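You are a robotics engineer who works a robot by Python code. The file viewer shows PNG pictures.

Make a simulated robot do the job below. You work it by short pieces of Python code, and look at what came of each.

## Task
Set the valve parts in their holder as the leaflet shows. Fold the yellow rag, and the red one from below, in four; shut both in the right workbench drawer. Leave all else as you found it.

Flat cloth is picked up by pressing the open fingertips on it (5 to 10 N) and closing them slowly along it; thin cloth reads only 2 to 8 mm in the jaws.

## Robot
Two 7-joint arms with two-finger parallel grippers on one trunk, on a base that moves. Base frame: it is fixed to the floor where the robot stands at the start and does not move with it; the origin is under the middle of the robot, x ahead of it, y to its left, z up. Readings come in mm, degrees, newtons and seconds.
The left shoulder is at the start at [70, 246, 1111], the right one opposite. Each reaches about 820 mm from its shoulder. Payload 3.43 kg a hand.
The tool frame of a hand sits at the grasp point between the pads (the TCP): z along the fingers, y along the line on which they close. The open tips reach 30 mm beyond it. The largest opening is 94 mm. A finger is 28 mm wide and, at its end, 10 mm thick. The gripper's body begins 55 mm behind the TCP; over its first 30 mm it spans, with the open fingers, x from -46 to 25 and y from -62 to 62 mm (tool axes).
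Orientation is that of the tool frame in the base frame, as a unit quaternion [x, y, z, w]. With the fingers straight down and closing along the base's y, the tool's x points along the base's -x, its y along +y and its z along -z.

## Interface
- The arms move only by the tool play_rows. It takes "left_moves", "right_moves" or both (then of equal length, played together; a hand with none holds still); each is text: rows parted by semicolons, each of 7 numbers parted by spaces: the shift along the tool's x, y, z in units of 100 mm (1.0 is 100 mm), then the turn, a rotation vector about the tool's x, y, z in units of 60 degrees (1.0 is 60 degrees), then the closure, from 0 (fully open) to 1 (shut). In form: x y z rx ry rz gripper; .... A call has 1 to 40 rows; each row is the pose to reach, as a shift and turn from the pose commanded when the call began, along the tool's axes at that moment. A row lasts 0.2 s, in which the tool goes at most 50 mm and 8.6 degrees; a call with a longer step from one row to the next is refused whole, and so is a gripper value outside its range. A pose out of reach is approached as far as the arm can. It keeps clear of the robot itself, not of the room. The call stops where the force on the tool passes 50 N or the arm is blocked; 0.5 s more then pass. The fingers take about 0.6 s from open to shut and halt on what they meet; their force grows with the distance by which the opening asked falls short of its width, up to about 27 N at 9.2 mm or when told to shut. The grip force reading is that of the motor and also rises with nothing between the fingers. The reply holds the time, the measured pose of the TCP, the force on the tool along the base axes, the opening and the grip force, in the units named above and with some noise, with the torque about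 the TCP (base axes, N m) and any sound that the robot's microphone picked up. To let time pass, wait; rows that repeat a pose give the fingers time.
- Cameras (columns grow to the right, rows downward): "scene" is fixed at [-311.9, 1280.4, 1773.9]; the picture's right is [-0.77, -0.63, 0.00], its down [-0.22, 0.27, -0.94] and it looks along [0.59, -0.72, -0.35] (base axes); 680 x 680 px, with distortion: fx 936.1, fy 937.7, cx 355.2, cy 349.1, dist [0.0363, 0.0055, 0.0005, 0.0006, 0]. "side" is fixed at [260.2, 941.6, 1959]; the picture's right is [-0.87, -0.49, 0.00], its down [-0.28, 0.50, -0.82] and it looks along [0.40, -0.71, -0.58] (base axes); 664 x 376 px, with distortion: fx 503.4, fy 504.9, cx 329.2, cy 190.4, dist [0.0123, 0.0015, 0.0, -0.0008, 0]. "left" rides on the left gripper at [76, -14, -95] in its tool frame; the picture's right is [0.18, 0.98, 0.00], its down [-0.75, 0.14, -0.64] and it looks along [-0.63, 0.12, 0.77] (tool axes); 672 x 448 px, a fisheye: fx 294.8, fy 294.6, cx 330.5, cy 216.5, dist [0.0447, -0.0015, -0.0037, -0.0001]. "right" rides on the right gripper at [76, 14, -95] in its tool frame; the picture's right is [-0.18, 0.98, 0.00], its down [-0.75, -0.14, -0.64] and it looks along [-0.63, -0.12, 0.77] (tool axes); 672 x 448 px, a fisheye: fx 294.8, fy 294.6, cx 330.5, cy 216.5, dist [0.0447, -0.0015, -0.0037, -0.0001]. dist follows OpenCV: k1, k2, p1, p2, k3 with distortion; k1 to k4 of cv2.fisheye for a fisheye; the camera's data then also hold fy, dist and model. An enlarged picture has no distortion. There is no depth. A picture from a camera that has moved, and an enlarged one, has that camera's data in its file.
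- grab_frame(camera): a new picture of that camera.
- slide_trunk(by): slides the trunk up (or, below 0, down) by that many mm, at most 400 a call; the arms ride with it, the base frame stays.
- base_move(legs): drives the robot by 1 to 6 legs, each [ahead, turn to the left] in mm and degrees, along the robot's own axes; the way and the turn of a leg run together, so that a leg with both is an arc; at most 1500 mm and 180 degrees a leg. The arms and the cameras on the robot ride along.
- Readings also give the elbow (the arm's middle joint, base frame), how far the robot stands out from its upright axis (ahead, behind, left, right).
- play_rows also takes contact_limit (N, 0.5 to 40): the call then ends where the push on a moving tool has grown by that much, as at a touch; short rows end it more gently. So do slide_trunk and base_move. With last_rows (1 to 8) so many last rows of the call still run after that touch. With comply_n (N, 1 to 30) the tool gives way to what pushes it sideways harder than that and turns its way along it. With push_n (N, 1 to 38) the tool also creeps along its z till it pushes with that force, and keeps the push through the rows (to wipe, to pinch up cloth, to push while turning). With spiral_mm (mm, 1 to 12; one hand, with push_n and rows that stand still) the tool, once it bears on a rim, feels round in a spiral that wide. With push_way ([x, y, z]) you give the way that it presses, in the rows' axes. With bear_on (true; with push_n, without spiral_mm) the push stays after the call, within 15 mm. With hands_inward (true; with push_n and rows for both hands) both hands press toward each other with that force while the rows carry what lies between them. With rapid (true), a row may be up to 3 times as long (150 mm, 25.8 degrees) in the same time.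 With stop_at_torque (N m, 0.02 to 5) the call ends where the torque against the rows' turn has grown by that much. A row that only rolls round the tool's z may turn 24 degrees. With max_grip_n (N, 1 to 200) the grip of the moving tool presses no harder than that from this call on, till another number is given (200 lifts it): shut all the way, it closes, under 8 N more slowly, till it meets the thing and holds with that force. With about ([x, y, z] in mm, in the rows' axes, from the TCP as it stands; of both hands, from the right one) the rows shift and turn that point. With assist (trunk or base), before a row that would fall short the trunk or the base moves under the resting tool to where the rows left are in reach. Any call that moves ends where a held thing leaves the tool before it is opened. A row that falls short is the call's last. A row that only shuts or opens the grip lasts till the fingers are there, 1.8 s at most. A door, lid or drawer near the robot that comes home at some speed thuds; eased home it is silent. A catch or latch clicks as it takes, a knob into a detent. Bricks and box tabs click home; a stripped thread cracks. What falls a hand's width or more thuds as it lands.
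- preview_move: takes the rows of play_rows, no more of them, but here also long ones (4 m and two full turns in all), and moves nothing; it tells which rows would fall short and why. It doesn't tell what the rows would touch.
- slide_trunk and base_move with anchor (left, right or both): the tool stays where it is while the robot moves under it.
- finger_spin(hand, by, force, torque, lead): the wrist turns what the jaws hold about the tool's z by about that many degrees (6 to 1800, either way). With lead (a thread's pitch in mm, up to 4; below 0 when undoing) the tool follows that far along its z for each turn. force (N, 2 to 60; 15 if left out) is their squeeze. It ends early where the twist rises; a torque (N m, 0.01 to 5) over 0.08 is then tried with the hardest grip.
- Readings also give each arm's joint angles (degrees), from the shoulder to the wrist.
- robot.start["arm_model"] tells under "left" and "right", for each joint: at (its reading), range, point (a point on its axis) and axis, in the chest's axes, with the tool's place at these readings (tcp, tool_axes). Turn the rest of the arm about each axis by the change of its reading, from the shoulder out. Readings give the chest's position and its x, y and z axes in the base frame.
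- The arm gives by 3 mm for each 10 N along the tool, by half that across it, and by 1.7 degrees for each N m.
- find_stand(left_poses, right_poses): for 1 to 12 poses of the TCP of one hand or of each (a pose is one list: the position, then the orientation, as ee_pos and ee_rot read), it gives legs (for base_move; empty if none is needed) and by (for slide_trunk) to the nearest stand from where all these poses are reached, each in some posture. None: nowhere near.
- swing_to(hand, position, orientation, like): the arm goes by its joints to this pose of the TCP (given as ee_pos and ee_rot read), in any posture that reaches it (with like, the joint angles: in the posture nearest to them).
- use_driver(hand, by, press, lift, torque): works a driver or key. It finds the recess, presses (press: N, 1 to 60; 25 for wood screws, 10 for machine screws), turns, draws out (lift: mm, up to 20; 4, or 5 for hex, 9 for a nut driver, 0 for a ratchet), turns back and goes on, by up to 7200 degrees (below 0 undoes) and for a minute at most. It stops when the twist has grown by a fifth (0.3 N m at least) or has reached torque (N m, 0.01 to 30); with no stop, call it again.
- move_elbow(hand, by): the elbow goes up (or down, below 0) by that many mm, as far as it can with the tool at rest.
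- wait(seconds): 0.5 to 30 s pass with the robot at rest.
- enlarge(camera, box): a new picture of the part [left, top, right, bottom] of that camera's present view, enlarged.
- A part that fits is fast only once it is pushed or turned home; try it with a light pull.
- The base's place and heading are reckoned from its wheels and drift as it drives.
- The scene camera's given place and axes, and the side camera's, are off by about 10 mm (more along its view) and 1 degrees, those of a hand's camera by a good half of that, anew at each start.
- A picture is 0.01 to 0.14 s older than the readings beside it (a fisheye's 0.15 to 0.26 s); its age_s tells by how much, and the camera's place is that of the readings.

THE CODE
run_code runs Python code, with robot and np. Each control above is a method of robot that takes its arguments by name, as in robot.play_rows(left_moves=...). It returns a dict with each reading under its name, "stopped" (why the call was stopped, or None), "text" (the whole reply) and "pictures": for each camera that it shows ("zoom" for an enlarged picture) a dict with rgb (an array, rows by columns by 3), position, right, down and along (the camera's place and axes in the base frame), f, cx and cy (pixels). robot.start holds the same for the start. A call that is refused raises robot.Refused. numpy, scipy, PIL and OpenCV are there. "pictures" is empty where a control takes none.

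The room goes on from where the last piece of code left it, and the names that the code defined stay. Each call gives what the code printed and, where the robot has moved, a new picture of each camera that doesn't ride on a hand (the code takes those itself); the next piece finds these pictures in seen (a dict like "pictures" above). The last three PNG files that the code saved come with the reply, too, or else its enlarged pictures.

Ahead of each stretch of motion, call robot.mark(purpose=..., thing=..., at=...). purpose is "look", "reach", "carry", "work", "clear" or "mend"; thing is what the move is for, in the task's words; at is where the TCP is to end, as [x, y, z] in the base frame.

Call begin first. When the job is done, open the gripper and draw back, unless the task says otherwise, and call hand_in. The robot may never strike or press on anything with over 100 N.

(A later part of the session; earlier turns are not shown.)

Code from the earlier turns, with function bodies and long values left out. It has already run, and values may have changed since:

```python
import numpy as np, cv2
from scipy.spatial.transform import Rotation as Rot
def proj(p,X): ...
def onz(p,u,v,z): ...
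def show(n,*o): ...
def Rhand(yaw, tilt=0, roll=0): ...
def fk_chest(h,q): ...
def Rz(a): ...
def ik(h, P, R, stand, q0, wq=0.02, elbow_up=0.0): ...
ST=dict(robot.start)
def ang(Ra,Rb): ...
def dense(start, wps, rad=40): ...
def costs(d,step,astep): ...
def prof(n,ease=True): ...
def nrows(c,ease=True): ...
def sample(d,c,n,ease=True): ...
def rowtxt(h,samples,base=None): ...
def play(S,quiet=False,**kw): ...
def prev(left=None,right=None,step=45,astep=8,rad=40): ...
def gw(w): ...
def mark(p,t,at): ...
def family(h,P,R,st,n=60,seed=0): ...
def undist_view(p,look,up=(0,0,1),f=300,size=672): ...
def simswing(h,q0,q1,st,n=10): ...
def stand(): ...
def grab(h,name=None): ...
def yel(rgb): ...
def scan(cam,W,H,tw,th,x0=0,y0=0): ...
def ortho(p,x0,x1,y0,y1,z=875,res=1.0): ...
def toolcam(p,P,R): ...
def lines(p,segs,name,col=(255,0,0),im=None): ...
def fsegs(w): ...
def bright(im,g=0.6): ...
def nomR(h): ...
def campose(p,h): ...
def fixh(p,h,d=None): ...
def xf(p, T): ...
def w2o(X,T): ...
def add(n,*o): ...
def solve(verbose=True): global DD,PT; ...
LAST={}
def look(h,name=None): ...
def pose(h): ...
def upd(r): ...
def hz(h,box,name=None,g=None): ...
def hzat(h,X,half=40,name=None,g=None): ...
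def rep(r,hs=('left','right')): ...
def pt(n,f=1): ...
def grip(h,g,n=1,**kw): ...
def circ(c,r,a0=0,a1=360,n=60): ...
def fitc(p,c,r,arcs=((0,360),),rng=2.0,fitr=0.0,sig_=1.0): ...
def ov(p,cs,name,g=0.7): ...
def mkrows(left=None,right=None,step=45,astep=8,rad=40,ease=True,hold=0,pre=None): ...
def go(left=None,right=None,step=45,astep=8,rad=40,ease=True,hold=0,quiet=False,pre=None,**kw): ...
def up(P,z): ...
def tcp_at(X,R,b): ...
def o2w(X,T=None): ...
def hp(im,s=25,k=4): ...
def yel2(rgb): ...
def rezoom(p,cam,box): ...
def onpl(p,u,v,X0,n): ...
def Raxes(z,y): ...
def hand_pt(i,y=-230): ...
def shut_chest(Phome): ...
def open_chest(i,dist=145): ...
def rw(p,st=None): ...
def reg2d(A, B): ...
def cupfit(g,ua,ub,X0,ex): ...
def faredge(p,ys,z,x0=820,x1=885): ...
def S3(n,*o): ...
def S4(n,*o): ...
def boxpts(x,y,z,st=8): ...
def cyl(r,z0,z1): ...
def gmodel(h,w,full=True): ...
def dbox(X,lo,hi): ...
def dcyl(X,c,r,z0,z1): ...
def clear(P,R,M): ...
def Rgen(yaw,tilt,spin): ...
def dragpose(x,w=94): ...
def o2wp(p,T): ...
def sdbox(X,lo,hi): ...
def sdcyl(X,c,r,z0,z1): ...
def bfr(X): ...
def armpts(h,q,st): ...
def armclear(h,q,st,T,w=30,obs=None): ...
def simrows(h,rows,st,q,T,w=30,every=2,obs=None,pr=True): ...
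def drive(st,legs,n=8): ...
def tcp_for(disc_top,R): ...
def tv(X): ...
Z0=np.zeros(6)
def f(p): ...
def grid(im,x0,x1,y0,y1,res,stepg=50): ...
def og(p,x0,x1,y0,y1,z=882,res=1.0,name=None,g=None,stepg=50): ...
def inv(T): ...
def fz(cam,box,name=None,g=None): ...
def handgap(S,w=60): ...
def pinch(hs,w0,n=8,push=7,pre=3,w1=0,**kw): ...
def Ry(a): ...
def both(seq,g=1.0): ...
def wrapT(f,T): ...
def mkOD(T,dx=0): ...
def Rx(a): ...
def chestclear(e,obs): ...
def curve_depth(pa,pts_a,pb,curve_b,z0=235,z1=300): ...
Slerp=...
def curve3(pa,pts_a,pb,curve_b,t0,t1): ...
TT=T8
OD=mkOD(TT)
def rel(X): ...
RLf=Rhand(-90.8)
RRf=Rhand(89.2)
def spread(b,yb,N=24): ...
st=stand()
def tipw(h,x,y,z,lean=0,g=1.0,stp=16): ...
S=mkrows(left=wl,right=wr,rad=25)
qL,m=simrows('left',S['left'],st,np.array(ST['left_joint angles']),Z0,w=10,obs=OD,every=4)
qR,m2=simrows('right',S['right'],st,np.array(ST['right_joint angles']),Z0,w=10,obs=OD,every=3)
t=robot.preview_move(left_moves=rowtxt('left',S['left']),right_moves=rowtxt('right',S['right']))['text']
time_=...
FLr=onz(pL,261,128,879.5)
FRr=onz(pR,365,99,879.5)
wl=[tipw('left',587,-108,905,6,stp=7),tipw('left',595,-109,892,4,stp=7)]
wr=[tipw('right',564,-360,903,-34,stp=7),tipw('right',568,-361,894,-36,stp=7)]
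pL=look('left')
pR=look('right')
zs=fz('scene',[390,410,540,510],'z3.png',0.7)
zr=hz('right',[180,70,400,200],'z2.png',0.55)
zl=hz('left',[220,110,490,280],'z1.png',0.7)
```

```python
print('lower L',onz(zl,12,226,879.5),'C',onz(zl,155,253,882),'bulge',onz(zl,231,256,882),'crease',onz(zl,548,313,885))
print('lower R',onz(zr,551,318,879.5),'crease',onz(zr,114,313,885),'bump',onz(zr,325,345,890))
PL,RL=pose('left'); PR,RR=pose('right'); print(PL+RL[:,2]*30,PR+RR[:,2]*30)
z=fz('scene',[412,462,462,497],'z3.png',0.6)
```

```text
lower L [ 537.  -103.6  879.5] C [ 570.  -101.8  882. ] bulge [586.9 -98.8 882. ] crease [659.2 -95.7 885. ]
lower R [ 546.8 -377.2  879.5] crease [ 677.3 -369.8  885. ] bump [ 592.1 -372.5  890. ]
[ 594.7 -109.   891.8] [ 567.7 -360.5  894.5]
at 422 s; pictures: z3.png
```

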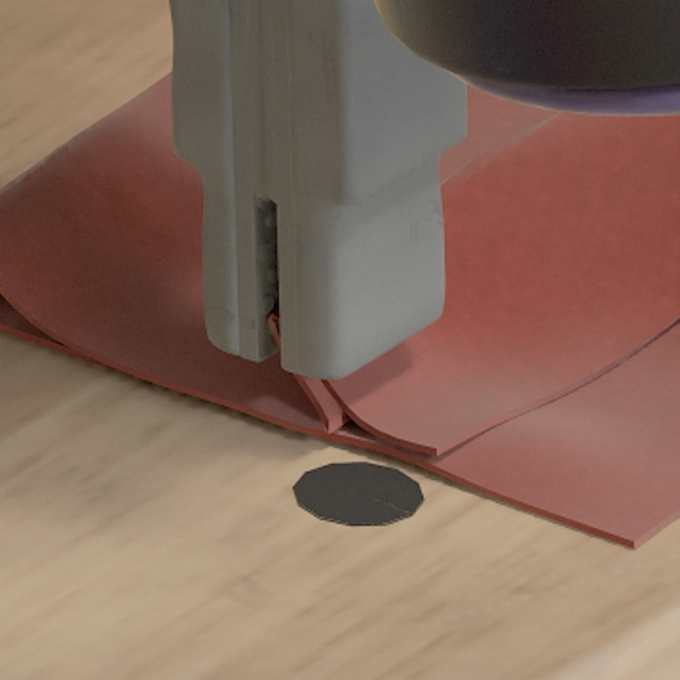

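```python
st=stand()
wl=[tipw('left',576,-109,894,0,stp=8)]; wr=[tipw('right',556,-361,895,-36,stp=8)]
S1=mkrows(left=wl,right=wr)
PL1,RL1,_=S1['left'][-1]; PR1,RR1,_=S1['right'][-1]
S1['left']+=[(PL1+[-2,0,2],RL1,gw(18)),(PL1+[-4,0,6],RL1,gw(34)),(PL1+[-4,0,16],RL1,gw(44)),(PL1+[-2,-2,34],RL1,gw(50))]
S1['right']+=[(PR1+[-2,0,2],RR1,gw(16)),(PR1+[-10,0,5],RR1,gw(24)),(PR1+[-26,0,12],RR1,gw(26)),(PR1+[-44,-4,26],RR1,gw(26))]
qR,m2=simrows('right',S1['right'],st,np.array(ST['right_joint angles']),Z0,w=26,obs=OD,every=2)
for tgt,Rt in (([400,-800,960],Rhand(89)),([400,-800,960],Rhand(60)),([400,-800,1000],Rhand(89))):
    q=qR.copy(); sl=Slerp([0,1],Rot.from_matrix([RR1,Rt])); P0_=PR1+[-44,-4,26]; out=[]
    for s in np.linspace(0,1,14):
        q,e,pts=ik('right',P0_*(1-s)+np.array(tgt)*s+[0,0,30*np.sin(np.pi*s)],sl(s).as_matrix(),st,q); out.append((round(e),int(q[5]),int(q[3])))
    print(tgt,np.round(q),np.round(pts[3]),out)
```

```text
0 [548.0, -361.0, 919.0] e 0.0 elb [398.0, -488.0, 1381.0] q [126, -6, 28, 120, -122, -46, 69] (3, 'benchtop')
2 [540.0, -361.0, 919.0] e 0.0 elb [397.0, -487.0, 1382.0] q [126, -6, 28, 121, -122, -47, 70] (3, 'benchtop')
4 [536.0, -361.0, 921.0] e 0.0 elb [396.0, -487.0, 1385.0] q [127, -6, 29, 122, -122, -47, 71] (5, 'benchtop')
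6 [512.0, -361.0, 931.0] e 0.0 elb [388.0, -487.0, 1396.0] q [129, -6, 30, 127, -121, -50, 74] (15, 'benchtop')
7 [494.0, -365.0, 945.0] e 0.0 elb [379.0, -491.0, 1410.0] q [133, -5, 32, 132, -120, -52, 75] (35, 'benchtop')
[400, -800, 960] [ 144.   20.  -41.  117. -164.   31.   16.] [ 321. -645. 1437.] [(0, -51, 131), (0, -46, 136), (0, -41, 139), (0, -34, 142), (1, -27, 143), (3, -18, 143), (1, -11, 143), (0, -4, 142), (0, 2, 140), (0, 9, 136), (0, 14, 132), (0, 20, 127), (0, 25, 122), (0, 30, 116)]
[400, -800, 960] [ 141.   16.  -43.  117. -154.   33.   37.] [ 336. -629. 1432.] [(0, -51, 131), (0, -47, 135), (0, -42, 139), (0, -37, 142), (0, -30, 143), (3, -21, 143), (2, -13, 143), (0, -6, 143), (0, 1, 140), (0, 8, 137), (0, 15, 133), (0, 21, 128), (0, 27, 122), (0, 33, 116)]
[400, -800, 1000] [ 148.   13.  -45.  118. -164.   38.   13.] [ 312. -616. 1457.] [(0, -51, 131), (0, -46, 136), (0, -40, 140), (0, -33, 143), (4, -22, 143), (6, -12, 143), (4, -3, 143), (0, 2, 143), (0, 9, 141), (0, 16, 137), (0, 22, 133), (0, 27, 129), (0, 32, 123), (0, 37, 118)]
at 422 s; pictures: none, as the robot has not moved
```

```python
wl=[tipw('left',576,-109,895,0,stp=8)]; wr=[tipw('right',557,-361,899,-36,stp=8)]
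S1=mkrows(left=wl,right=wr)
PL1,RL1,_=S1['left'][-1]; PR1,RR1,_=S1['right'][-1]
S1['left']+=[(PL1+[-2,0,2],RL1,gw(20)),(PL1+[-4,0,5],RL1,gw(36)),(PL1+[-5,0,14],RL1,gw(44)),(PL1+[-4,-2,32],RL1,gw(50)),(PL1+[0,-6,50],RL1,gw(56))]
S1['right']+=[(PR1+[-2,0,2],RR1,gw(18)),(PR1+[-9,0,5],RR1,gw(24)),(PR1+[-24,0,11],RR1,gw(26)),(PR1+[-40,-4,22],RR1,gw(26)),(PR1+[-50,-10,32],RR1,gw(26))]
mark('clear','red rag',S1['right'][-1][0])
r=play(S1)
time_.sleep(0.8)
pL=look('left','L.png'); pR=look('right','R.png')
zs=fz('scene',[390,410,540,510],'z3.png',0.7)
```

```text
t 424.6 stopped: None
  left [576.46, -115.06, 974.92] z [0.002, 0.0, -1.0] w 56.1 gf 0.0 F [-1.5, 1.1, -2.1] M [-0.15, -0.25, -0.04] elb [375.0, 154.0, 1171.0] q [  72.   47.  101.  105.  -68. -110.    3.]
  right [489.45, -371.57, 955.38] z [0.583, -0.003, -0.812] w 24.3 gf 0.1 F [-6.6, 3.6, 0.4] M [-0.32, -0.64, -0.19] elb [372.0, -497.0, 1421.0] q [ 135.   -4.   32.  134. -119.  -51.   74.]
  | left joints allow a turn about the tool's z of: [180.0, -180.0]
  | right joints allow a turn about the tool's z of: [120.0, -40.0]
  chest [86.1, -277.5, 1234.9]
at 425 s; pictures: scene, side, L.png, R.png, z3.png
```

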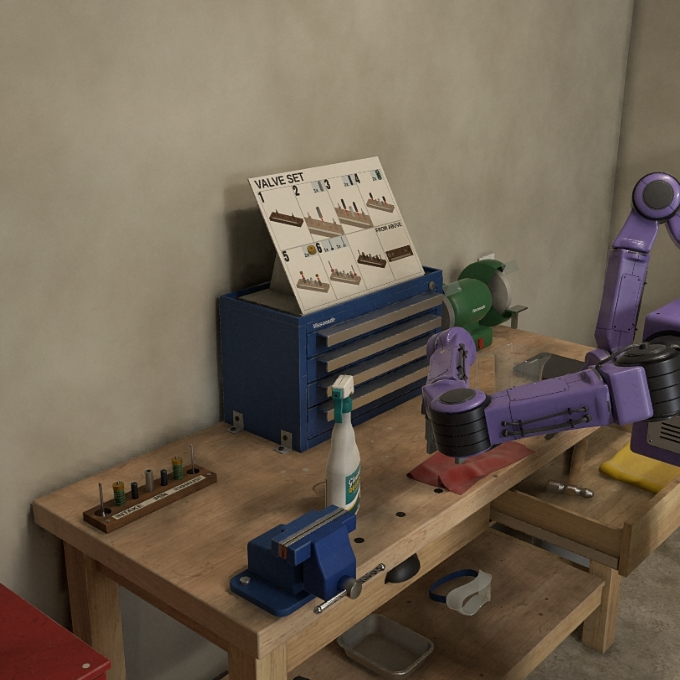

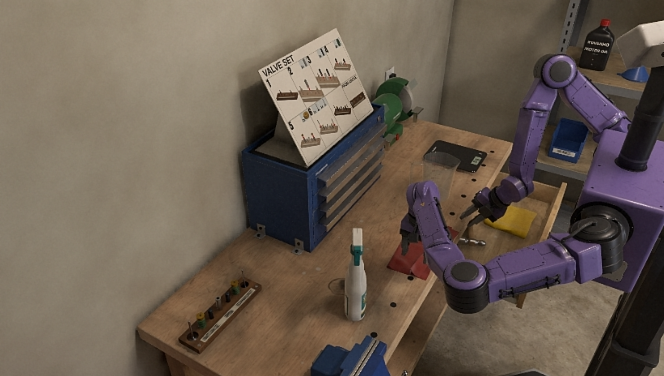

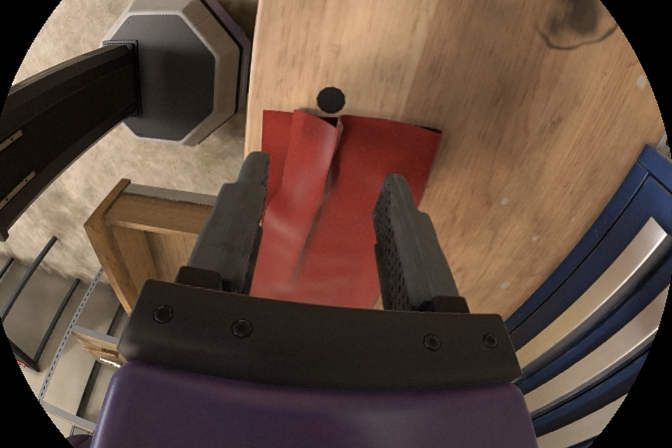

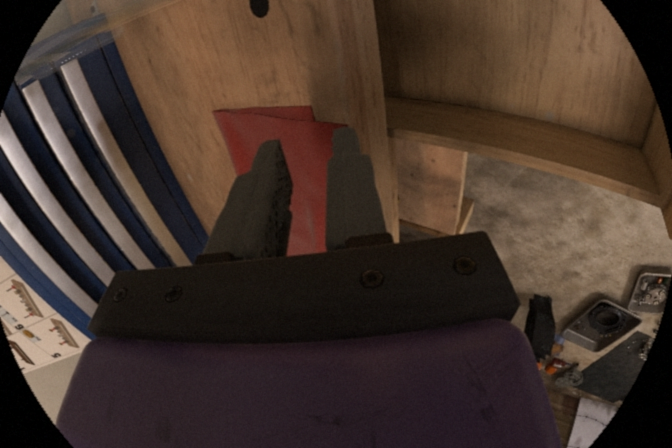

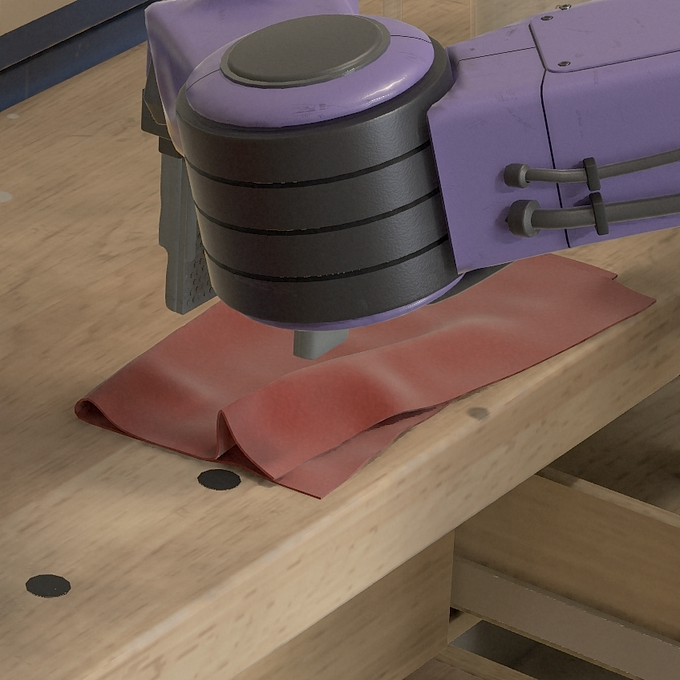

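```python
zl=hz('left',[240,85,470,260],'z1.png',0.7)
zr=hz('right',[200,80,400,200],'z2.png',0.55)
for nm,u in (('low L',(321,498)),('top L',(277,479)),('top R',(656,299)),('low R',(619,275)),('crease L',(76,408)),('crease R',(550,253))): print(nm,np.round(onz(zs,*u,881 if nm[0]!='c' else 886)))
print(onz(pL,262,110,880),onz(pL,294,110,883),onz(pL,442,132,885),onz(pR,312,106,880),onz(pR,214,111,885))
og(zs,490,720,-420,-60,z=882,res=0.5,name='o1.png',g=0.8)
```

```text
low L [ 530. -101.  881.]
top L [ 554. -103.  881.]
top R [ 516. -364.  881.]
low R [ 542. -375.  881.]
crease L [653. -92. 886.]
crease R [ 575. -366.  886.]
[ 532.3 -105.3  880. ] [ 553.6 -101.2  883. ] [654.5 -95.3 885. ] [ 547.1 -377.1  880. ] [ 666.6 -372.5  885. ]
at 425 s; pictures: z1.png, z2.png, o1.png
```

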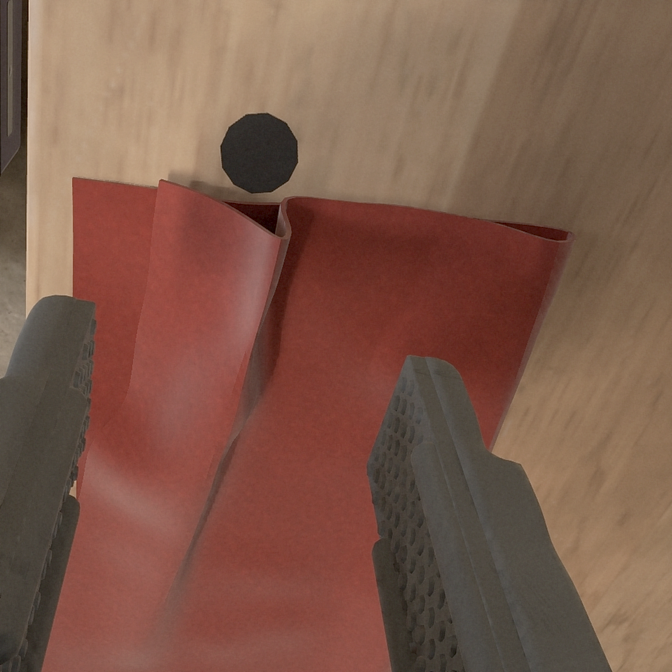

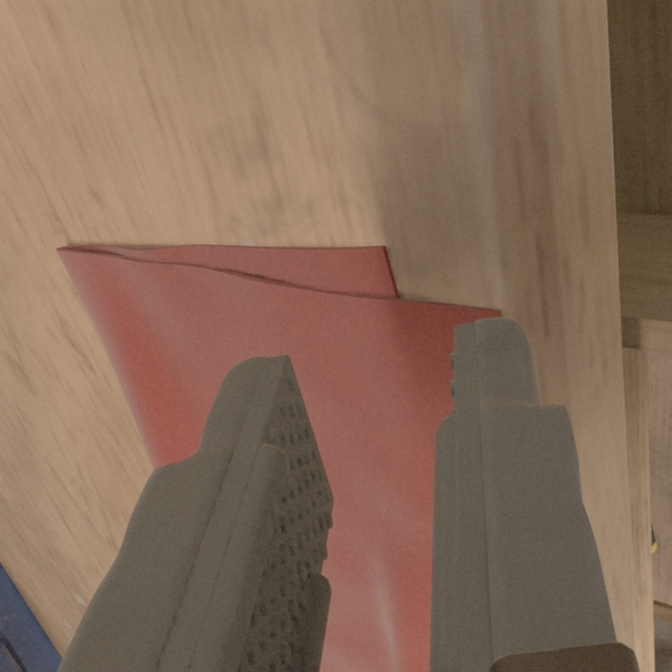

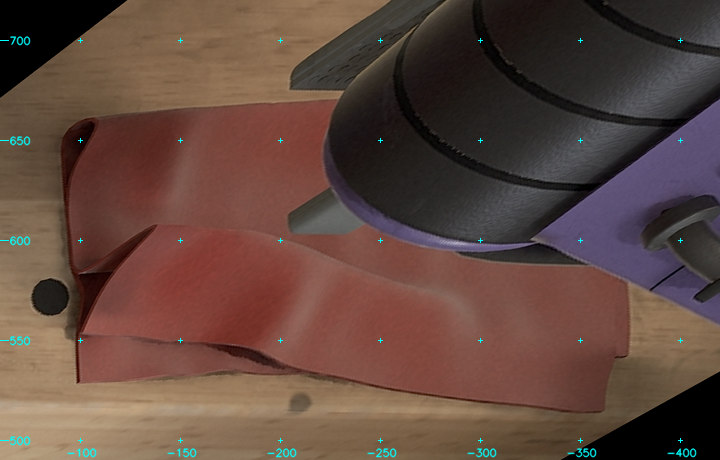

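```python
print('top R',onz(zr,500,310,880),'low R',onz(zr,385,246,879.5),'cross',onz(zr,399,298,880),'bench edge',onz(zr,560,100,878.3),onz(zr,607,100,876),onz(zr,612,300,876))
print('low front edge (right part)', [np.round(onz(zr,*u,879.5)).tolist() for u in ((392,272),)])
show('ridge top',(zl,281,238),(zs,220,412))
print('ridge foot',onz(zl,287,199,881),onz(zl,160,180,882))
for u in ((262,310),(240,410),(215,470),(190,550)): print(u,[np.round(onz(zl,*u,z)).tolist() for z in (890,900)])
og(zs,500,620,-400,-200,z=880,res=0.25,name='o1.png',g=0.8,stepg=20)
q=np.array(ST['right_joint angles']); PR,RR=pose('right')
fam=family('right',PR,RR,stand(),n=40)
for q_,el,mg in sorted(fam,key=lambda t:t[1][2])[::3]: print(np.round(q_),np.round(el),round(mg))
```

```text
top R [ 520.2 -365.8  880. ] low R [ 548.2 -377.2  879.5] cross [ 547. -366.  880.] bench edge [ 502.6 -403.6  878.3] [ 495.1 -402.7  876. ] [ 496.6 -368.2  876. ]
low front edge (right part) [[548.0, -372.0, 880.0]]
ridge top [ 582.7 -100.8  904.2] [0.3 0.3]
ridge foot [ 584.8 -100.6  881. ] [ 553.9 -101.3  882. ]
(262, 310) [[583.0, -127.0, 890.0], [582.0, -121.0, 900.0]]
(240, 410) [[583.0, -158.0, 890.0], [582.0, -151.0, 900.0]]
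(215, 470) [[580.0, -182.0, 890.0], [579.0, -173.0, 900.0]]
(190, 550) [[577.0, -217.0, 890.0], [576.0, -207.0, 900.0]]
[  15.   29.  129.  134. -137. -122.    8.] [ 235. -648.  985.] 10
[ 46.  42. 103. 134. -19. 115. 133.] [ 321. -700. 1077.] 10
[  74.   42.   79.  134. -117. -104.   40.] [ 370. -702. 1163.] 10
[ 94.  36.  61. 134.   9.  93. 172.] [ 396. -681. 1238.] 0
[ 94.  36.  61. 134.   9.  93. 172.] [ 396. -681. 1238.] 0
[ 109.   27.   49.  134.   19.   81. -172.] [ 407. -642. 1305.] 0
[ 120.   17.   41.  134.   26.   71. -159.] [ 405. -598. 1356.] 10
[ 132.    1.   34.  134.   33.   55. -139.] [ 383. -522. 1410.] 10
at 425 s; pictures: o1.png
```

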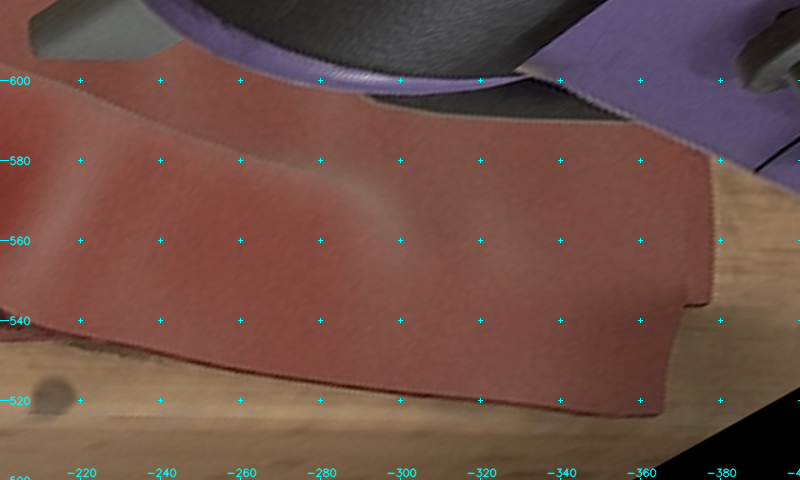

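```python
mark('mend','red rag',[524,-335,925])
r=upd(robot.move_elbow(hand='right',by=-240)); rep(r,('right',))
st=stand(); PL,RL=pose('left'); PR,RR=pose('right')
RRc=Rhand(-2.0)
wr=[([515,-345,965],Rhand(25),gw(44),30),([524,-335,932],RRc,gw(44),15)]
wl=[([583,-122,945],RLf,gw(32),15)]
S=mkrows(left=wl,right=wr,rad=25)
qR,m2=simrows('right',S['right'],st,np.array(ST['right_joint angles']),Z0,w=44,obs=OD,every=3)
t=robot.preview_move(left_moves=rowtxt('left',S['left']),right_moves=rowtxt('right',S['right']))['text']; print(m2,min(handgap(S,44)),t)
if t.startswith('every') and m2>10 and min(handgap(S,44))>30:
    r=play(S)
    pL=look('left','L.png'); pR=look('right','R.png')
    zr=hzat('right',[535,-340,880],85,'z2.png',0.55)
```

```text
t 426.8 stopped: None
  right [489.96, -371.44, 955.45] z [0.586, -0.001, -0.81] w 24.3 gf 0.0 F [-7.1, 3.7, 0.5] M [-0.34, -0.69, -0.21] elb [376.0, -700.0, 1177.0] q [  78.   41.   75.  134. -117. -102.   41.]
  chest [86.0, -277.4, 1234.0]
0 [491.0, -370.0, 956.0] e 0.0 elb [378.0, -697.0, 1177.0] q [78, 41, 76, 133, -114, -103, 44] (47, 'benchtop')
3 [498.0, -363.0, 959.0] e 0.0 elb [392.0, -678.0, 1182.0] q [79, 36, 81, 126, -97, -107, 58] (48, 'benchtop')
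6 [506.0, -355.0, 961.0] e 0.0 elb [401.0, -666.0, 1188.0] q [80, 33, 84, 118, -82, -106, 71] (50, 'benchtop')
9 [512.0, -348.0, 960.0] e 0.0 elb [403.0, -662.0, 1188.0] q [80, 33, 86, 110, -71, -103, 81] (51, 'benchtop')
12 [521.0, -338.0, 943.0] e 0.0 elb [408.0, -650.0, 1184.0] q [80, 30, 85, 105, -71, -99, 99] (34, 'benchtop')
14 [524.0, -335.0, 932.0] e 0.0 elb [410.0, -645.0, 1180.0] q [79, 29, 84, 104, -73, -97, 106] (24, 'benchtop')
24 91 every row is in reach
t 430.4 stopped: None
  left [583.58, -121.92, 944.85] z [-0.001, 0.001, -1.0] w 33.1 gf 0.1 F [-1.5, 1.3, -1.5] M [-0.17, -0.26, -0.02] elb [380.0, 144.0, 1159.0] q [  69.   44.   99.  101.  -72. -106.    0.]
  right [523.21, -334.86, 931.96] z [0.001, -0.004, -1.0] w 44.3 gf 0.1 F [0.3, -0.8, 0.0] M [0.13, 0.03, 0.0] elb [410.0, -644.0, 1180.0] q [ 79.  29.  84. 103. -73. -98. 106.]
  | left joints allow a turn about the tool's z of: [180.0, -180.0]
  | right joints allow a turn about the tool's z of: [70.0, -280.0]
  chest [85.9, -277.5, 1234.4]
at 430 s; pictures: scene, side, L.png, R.png, z2.png
```

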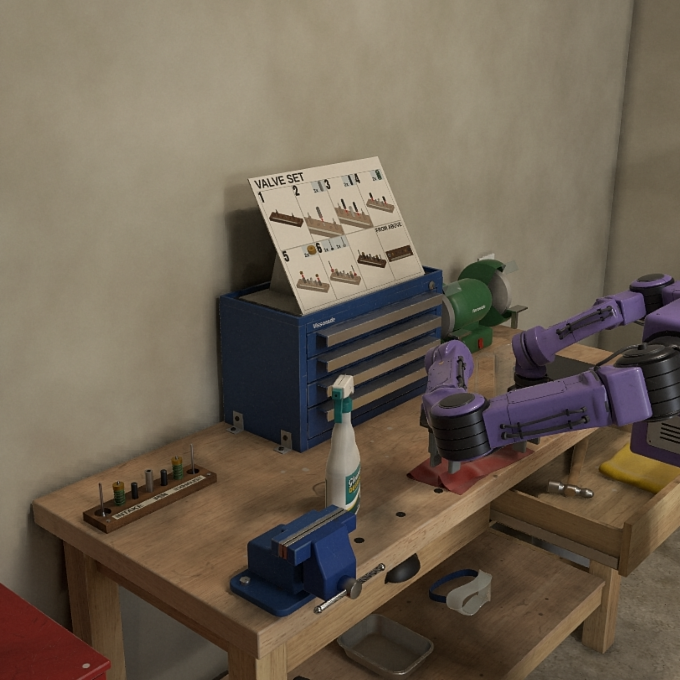

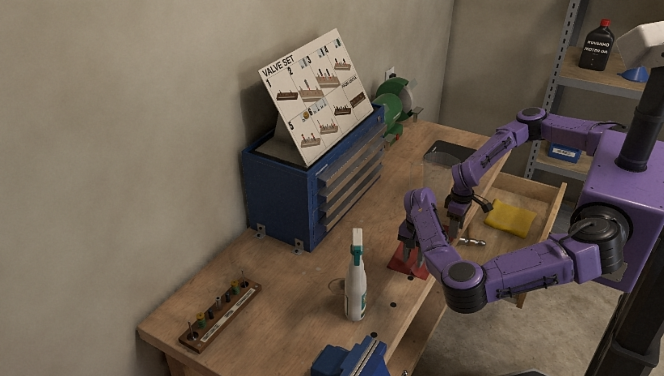

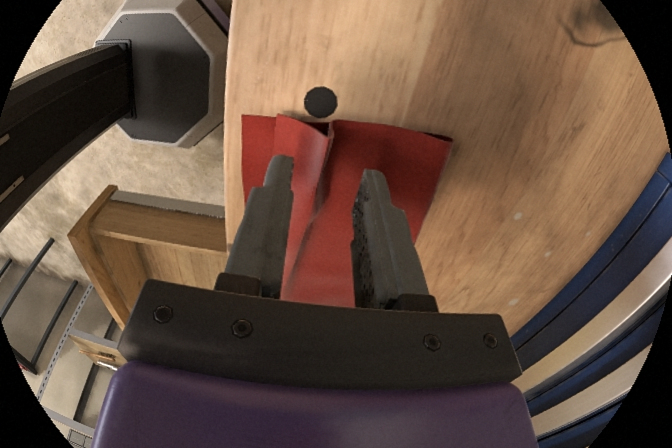

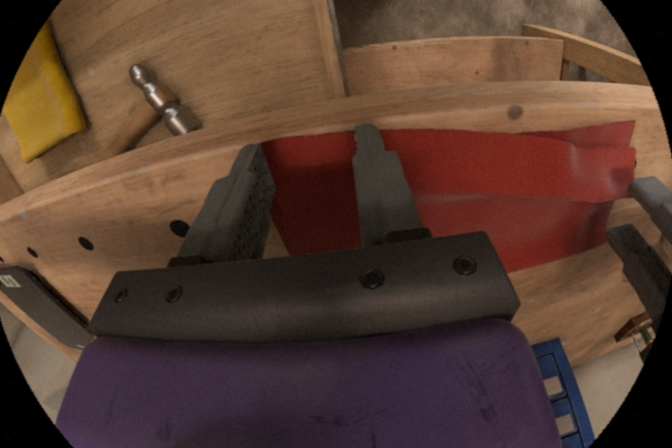

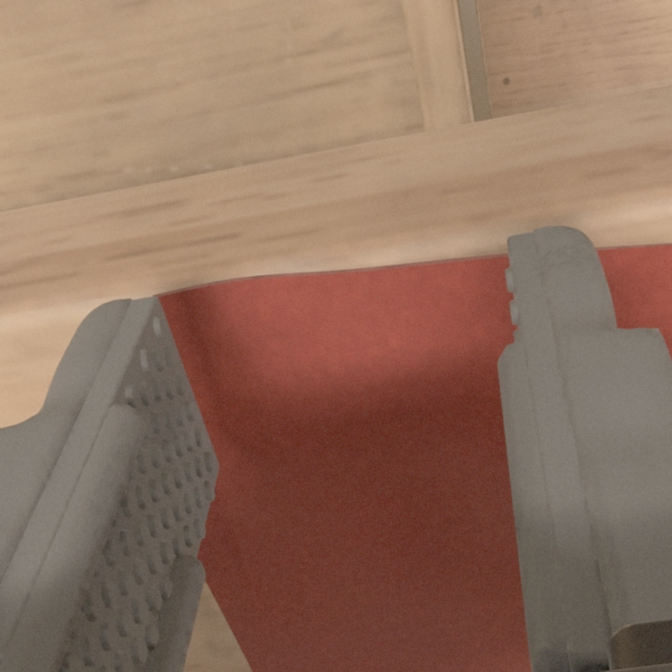

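```python
for u in ((160,294),(250,278),(400,264),(505,254),(660,245)): print(u,onz(zr,*u,880))
print('bench edge',onz(zr,20,312,878),onz(zr,400,250,878),onz(zr,650,215,878))
print('low side edge',onz(zr,225,620,879.5))
for u in ((440,129),(500,133),(545,131),(590,126),(634,120)): print('front',u,onz(pR,*u,880))
print('ridge',[np.round(onz(pR,*u,z)).tolist() for u,z in (((420,193),885),((500,196),890),((560,198),896),((610,200),902))])
print('crease',[np.round(onz(pR,*u,885)).tolist() for u in ((510,272),(560,256),(606,241))])
```

```text
(160, 294) [ 518.2 -364.9  880. ]
(250, 278) [ 518.5 -350.7  880. ]
(400, 264) [ 520.8 -328.2  880. ]
(505, 254) [ 522.4 -312.7  880. ]
(660, 245) [ 525.6 -290.3  880. ]
bench edge [ 517.6 -388.2  878. ] [ 519.5 -328.   878. ] [ 521.6 -291.2  878. ]
low side edge [ 585.5 -377.3  879.5]
front (440, 129) [ 529.  -265.3  880. ]
front (500, 133) [ 536.  -227.3  880. ]
front (545, 131) [ 537.7 -194.2  880. ]
front (590, 126) [ 536.6 -155.3  880. ]
front (634, 120) [ 533.6 -108.1  880. ]
ridge [[568.0, -279.0, 885.0], [576.0, -227.0, 890.0], [580.0, -181.0, 896.0], [585.0, -134.0, 902.0]]
crease [[669.0, -195.0, 885.0], [662.0, -143.0, 885.0], [657.0, -87.0, 885.0]]
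at 430 s; pictures: none, as the robot has not moved
```

```python
import inspect
for h in ('left','right'):
    print(h, pose(h))
look('left','l.png'); look('right','r.png')
```

```text
left (array([ 583.6, -121.9,  944.9]), array([[ 0.,  1., -0.],
       [ 1., -0.,  0.],
       [ 0., -0., -1.]]))
right (array([ 523.2, -334.9,  932. ]), array([[-1.,  0.,  0.],
       [ 0.,  1., -0.],
       [-0., -0., -1.]]))
at 430 s; pictures: l.png, r.png
```

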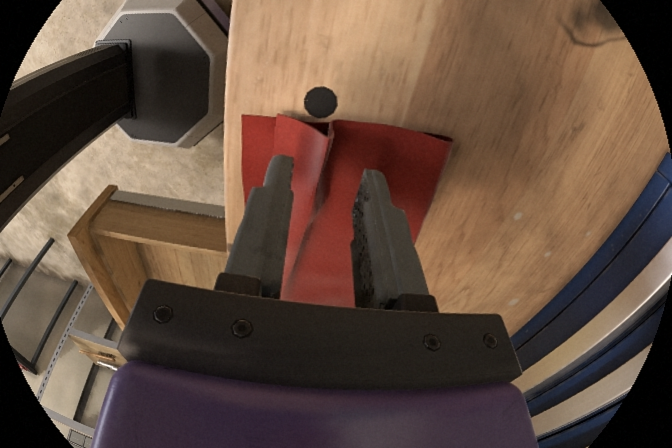

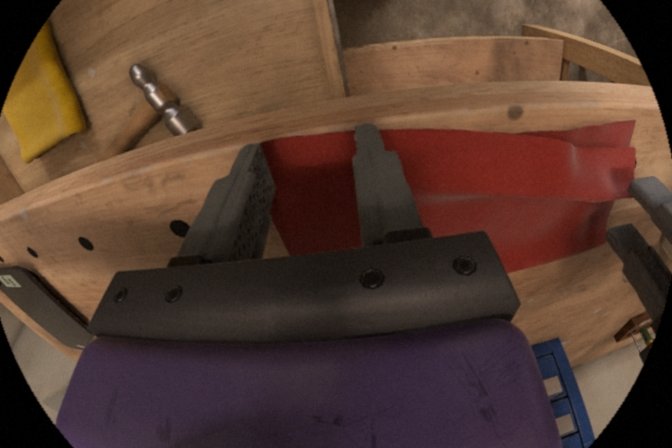

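```python
mark('mend','red rag',[524,-335,911])
Pr,Rr=pose('right'); Pl,Rl=pose('left')
S={'right':[],'left':[]}
zs_r=[926,920,916,913,911,909,907,905]
zs_l=[936,927,921,918,917,916.5,916.5,916.5]
for a,b in zip(zs_r,zs_l):
    S['right'].append((np.array([524,-335,a],float),RRc,gw(44)))
    S['left'].append((np.array([583.6,-122,b],float),RLf,gw(33)))
r=play(S,contact_limit=4)
look('left','l.png'); look('right','r.png')
```

```text
t 432.7 stopped: stopped in row 7 (right hand): the force on the tool changed by as much as was asked; the commanded pose now lies on the row's line, as far along as the tool got
  right [524.19, -335.21, 912.05] z [0.002, -0.003, -1.0] w 44.2 gf 0.1 F [0.3, 0.0, 1.2] M [-0.04, 0.02, 0.0] elb [408.0, -642.0, 1169.0] q [ 77.  28.  83. 102. -76. -96. 105.]
  left [583.08, -122.29, 916.62] z [-0.001, 0.001, -1.0] w 33.1 gf 0.0 F [-0.1, -0.3, 0.1] M [0.04, -0.02, -0.01] elb [377.0, 140.0, 1145.0] q [  66.   44.   99.   99.  -76. -103.   -2.]
  | left joints allow a turn about the tool's z of: [170.0, -180.0]
  | right joints allow a turn about the tool's z of: [70.0, -280.0]
  | stopped in row 7 (right hand): the force on the tool changed by as much as was asked; the commanded pose now lies on the row's line, as far along as the tool got
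  chest [85.8, -277.6, 1234.7]
at 433 s; pictures: scene, side, l.png, r.png
```

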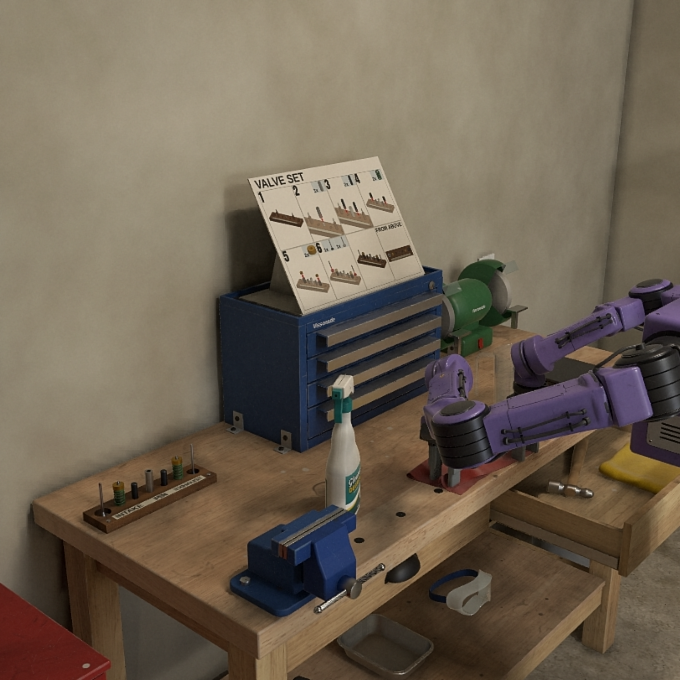

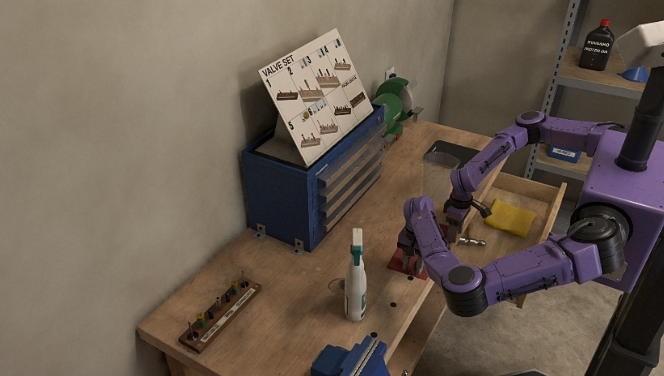

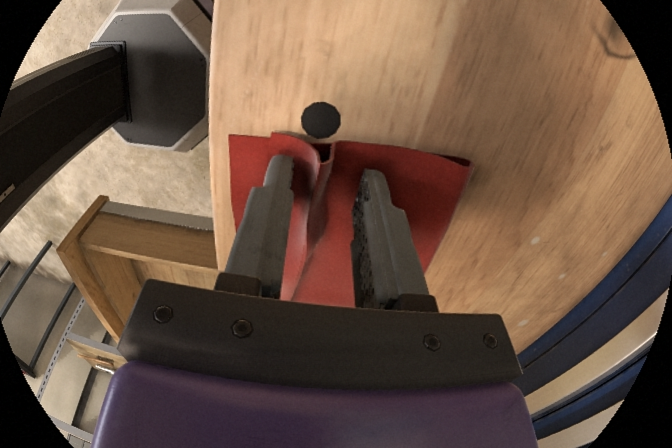

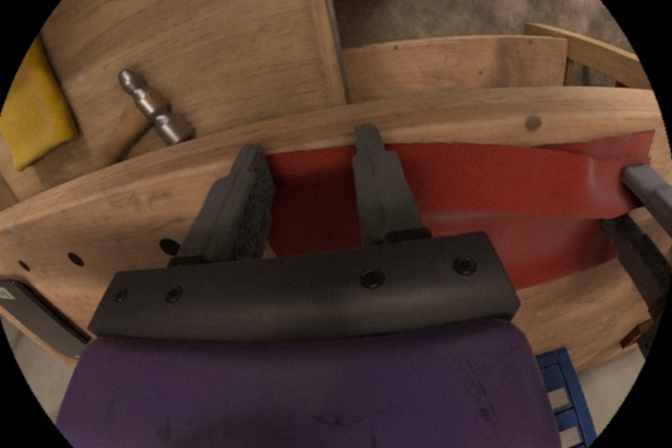

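```python
Pr,Rr=pose('right')
rows=[(Pr,Rr,gw(44))]*3
ws=[40,36,32,28,24,20,16,12.5]
for w in ws:
    rows.append((Pr+np.array([0,(44-w)/2,0]),Rr,gw(w)))
rows.append((Pr+np.array([0,19,0]),Rr,1.0))
rows.append((Pr+np.array([0,21,0]),Rr,1.0))
rows.append((Pr+np.array([0,21,0]),Rr,1.0))
r=play({'right':rows},push_n=7,max_grip_n=22)
look('right','r.png'); hz('right',[230,80,430,280],'rz.png',1.3)
```

```text
t 436.0 stopped: None
  right [524.54, -314.54, 911.72] z [0.005, 0.002, -1.0] w 2.8 gf 26.5 F [-0.4, -2.3, 6.9] M [-0.01, -0.15, -0.06] elb [415.9, -624.0, 1170.0] q [ 77.  24.  82.  99. -75. -95. 106.]
  | right joints allow a turn about the tool's z of: [70.0, -280.0]
  chest [85.1, -278.1, 1234.8]
at 436 s; pictures: scene, side, r.png, rz.png
```

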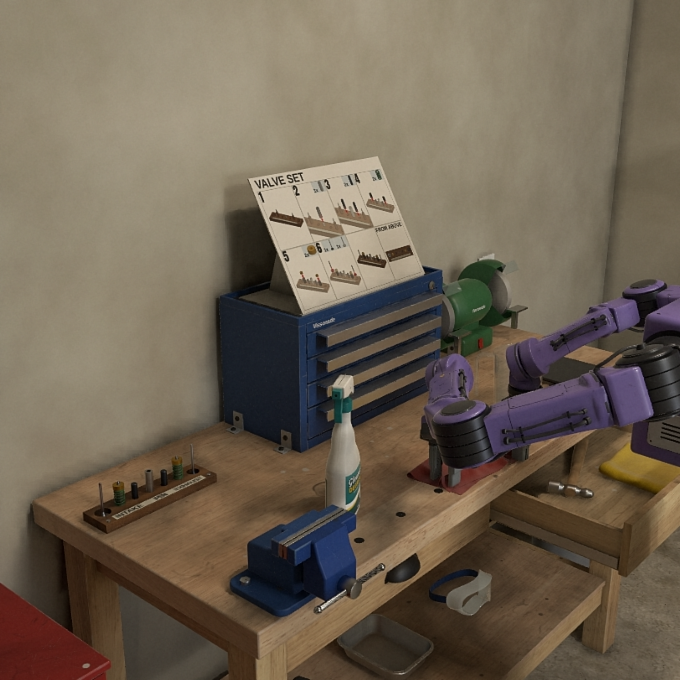

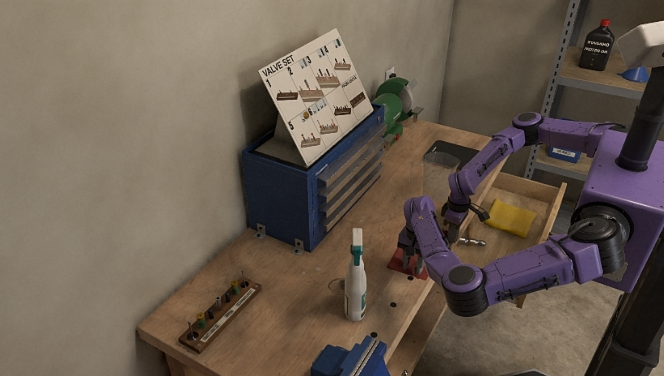

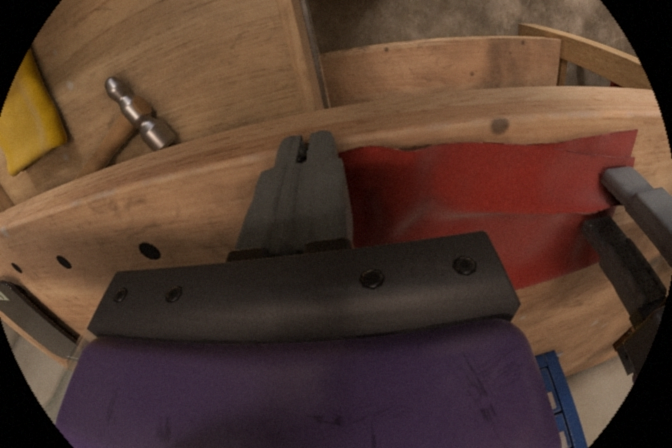

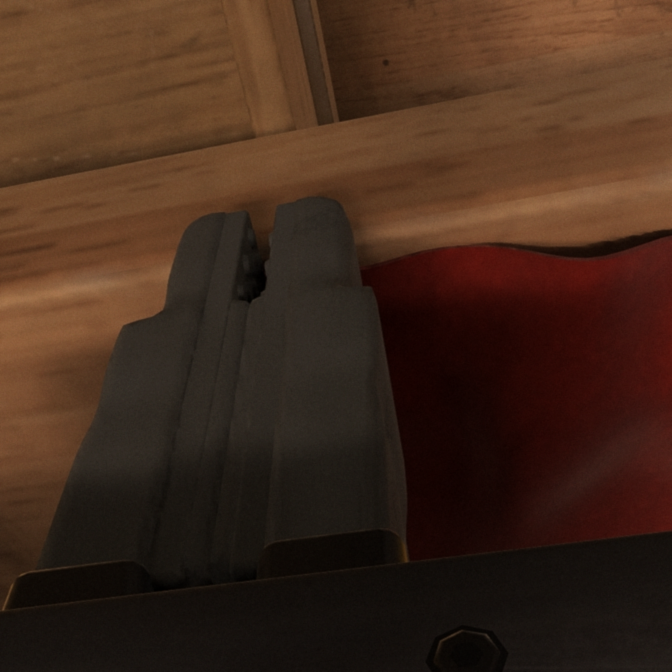

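```python
look('left','l.png')
p=LAST['left']
print(proj(p,np.array([524,-314,882.])))
for c in ('scene','side'):
    z=xf(seen[c],inv(TT)) if False else None
zs=fz('scene',[400,400,560,520],'s1.png',1.2)
zd=fz('side',[380,210,480,290],'s2.png',1.2)
```

```text
[231.9 337.7]
at 436 s; pictures: l.png, s1.png, s2.png
```

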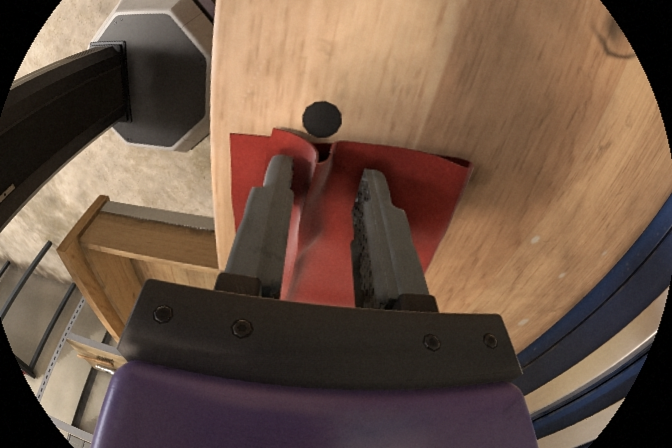

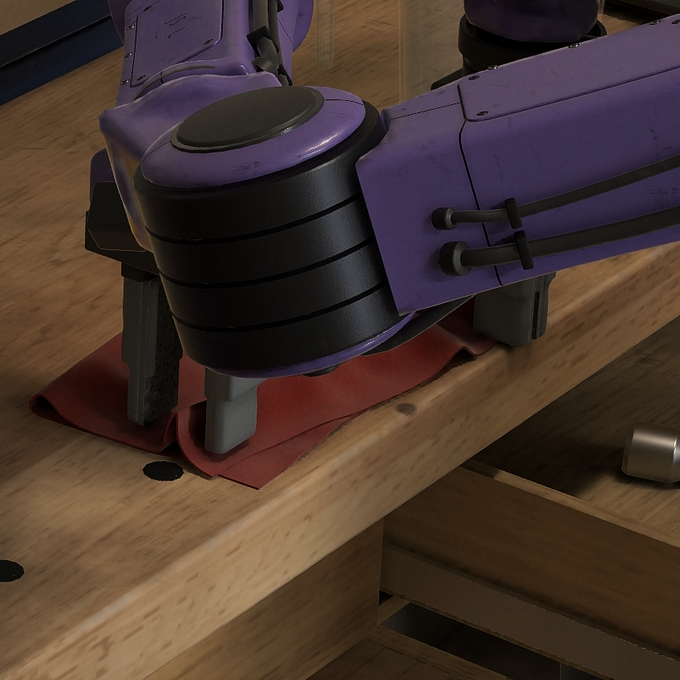

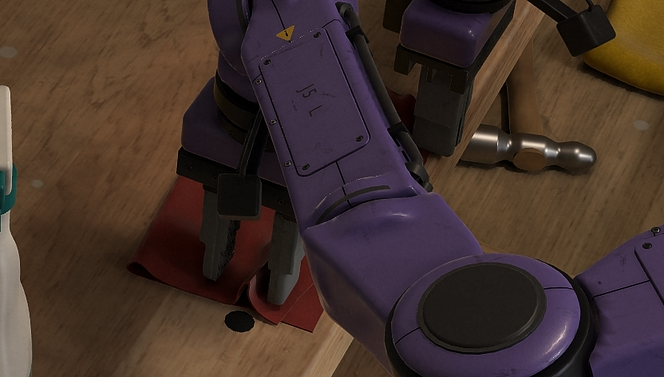

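```python
Pl,Rl=pose('left')
rows=[(Pl+np.array([0,0,-0.5]),Rl,gw(w)) for w in (26,19,13)]+[(Pl+np.array([0,0,-0.5]),Rl,1.0)]*3
r=play({'left':rows},max_grip_n=20)
look('left','l.png'); hz('left',[220,90,420,290],'lz.png',1.2)
zs=fz('scene',[400,400,560,520],'s1.png',1.2)
```

```text
t 438.2 stopped: None
  left [582.64, -122.71, 917.41] z [0.003, 0.002, -1.0] w 2.8 gf 16.7 F [-0.1, 0.1, -0.2] M [-0.01, -0.02, -0.01] elb [378.0, 140.0, 1146.0] q [  66.   44.   99.   99.  -76. -103.   -2.]
  | left joints allow a turn about the tool's z of: [170.0, -180.0]
  chest [85.1, -277.9, 1234.7]
at 438 s; pictures: scene, side, l.png, lz.png, s1.png
```

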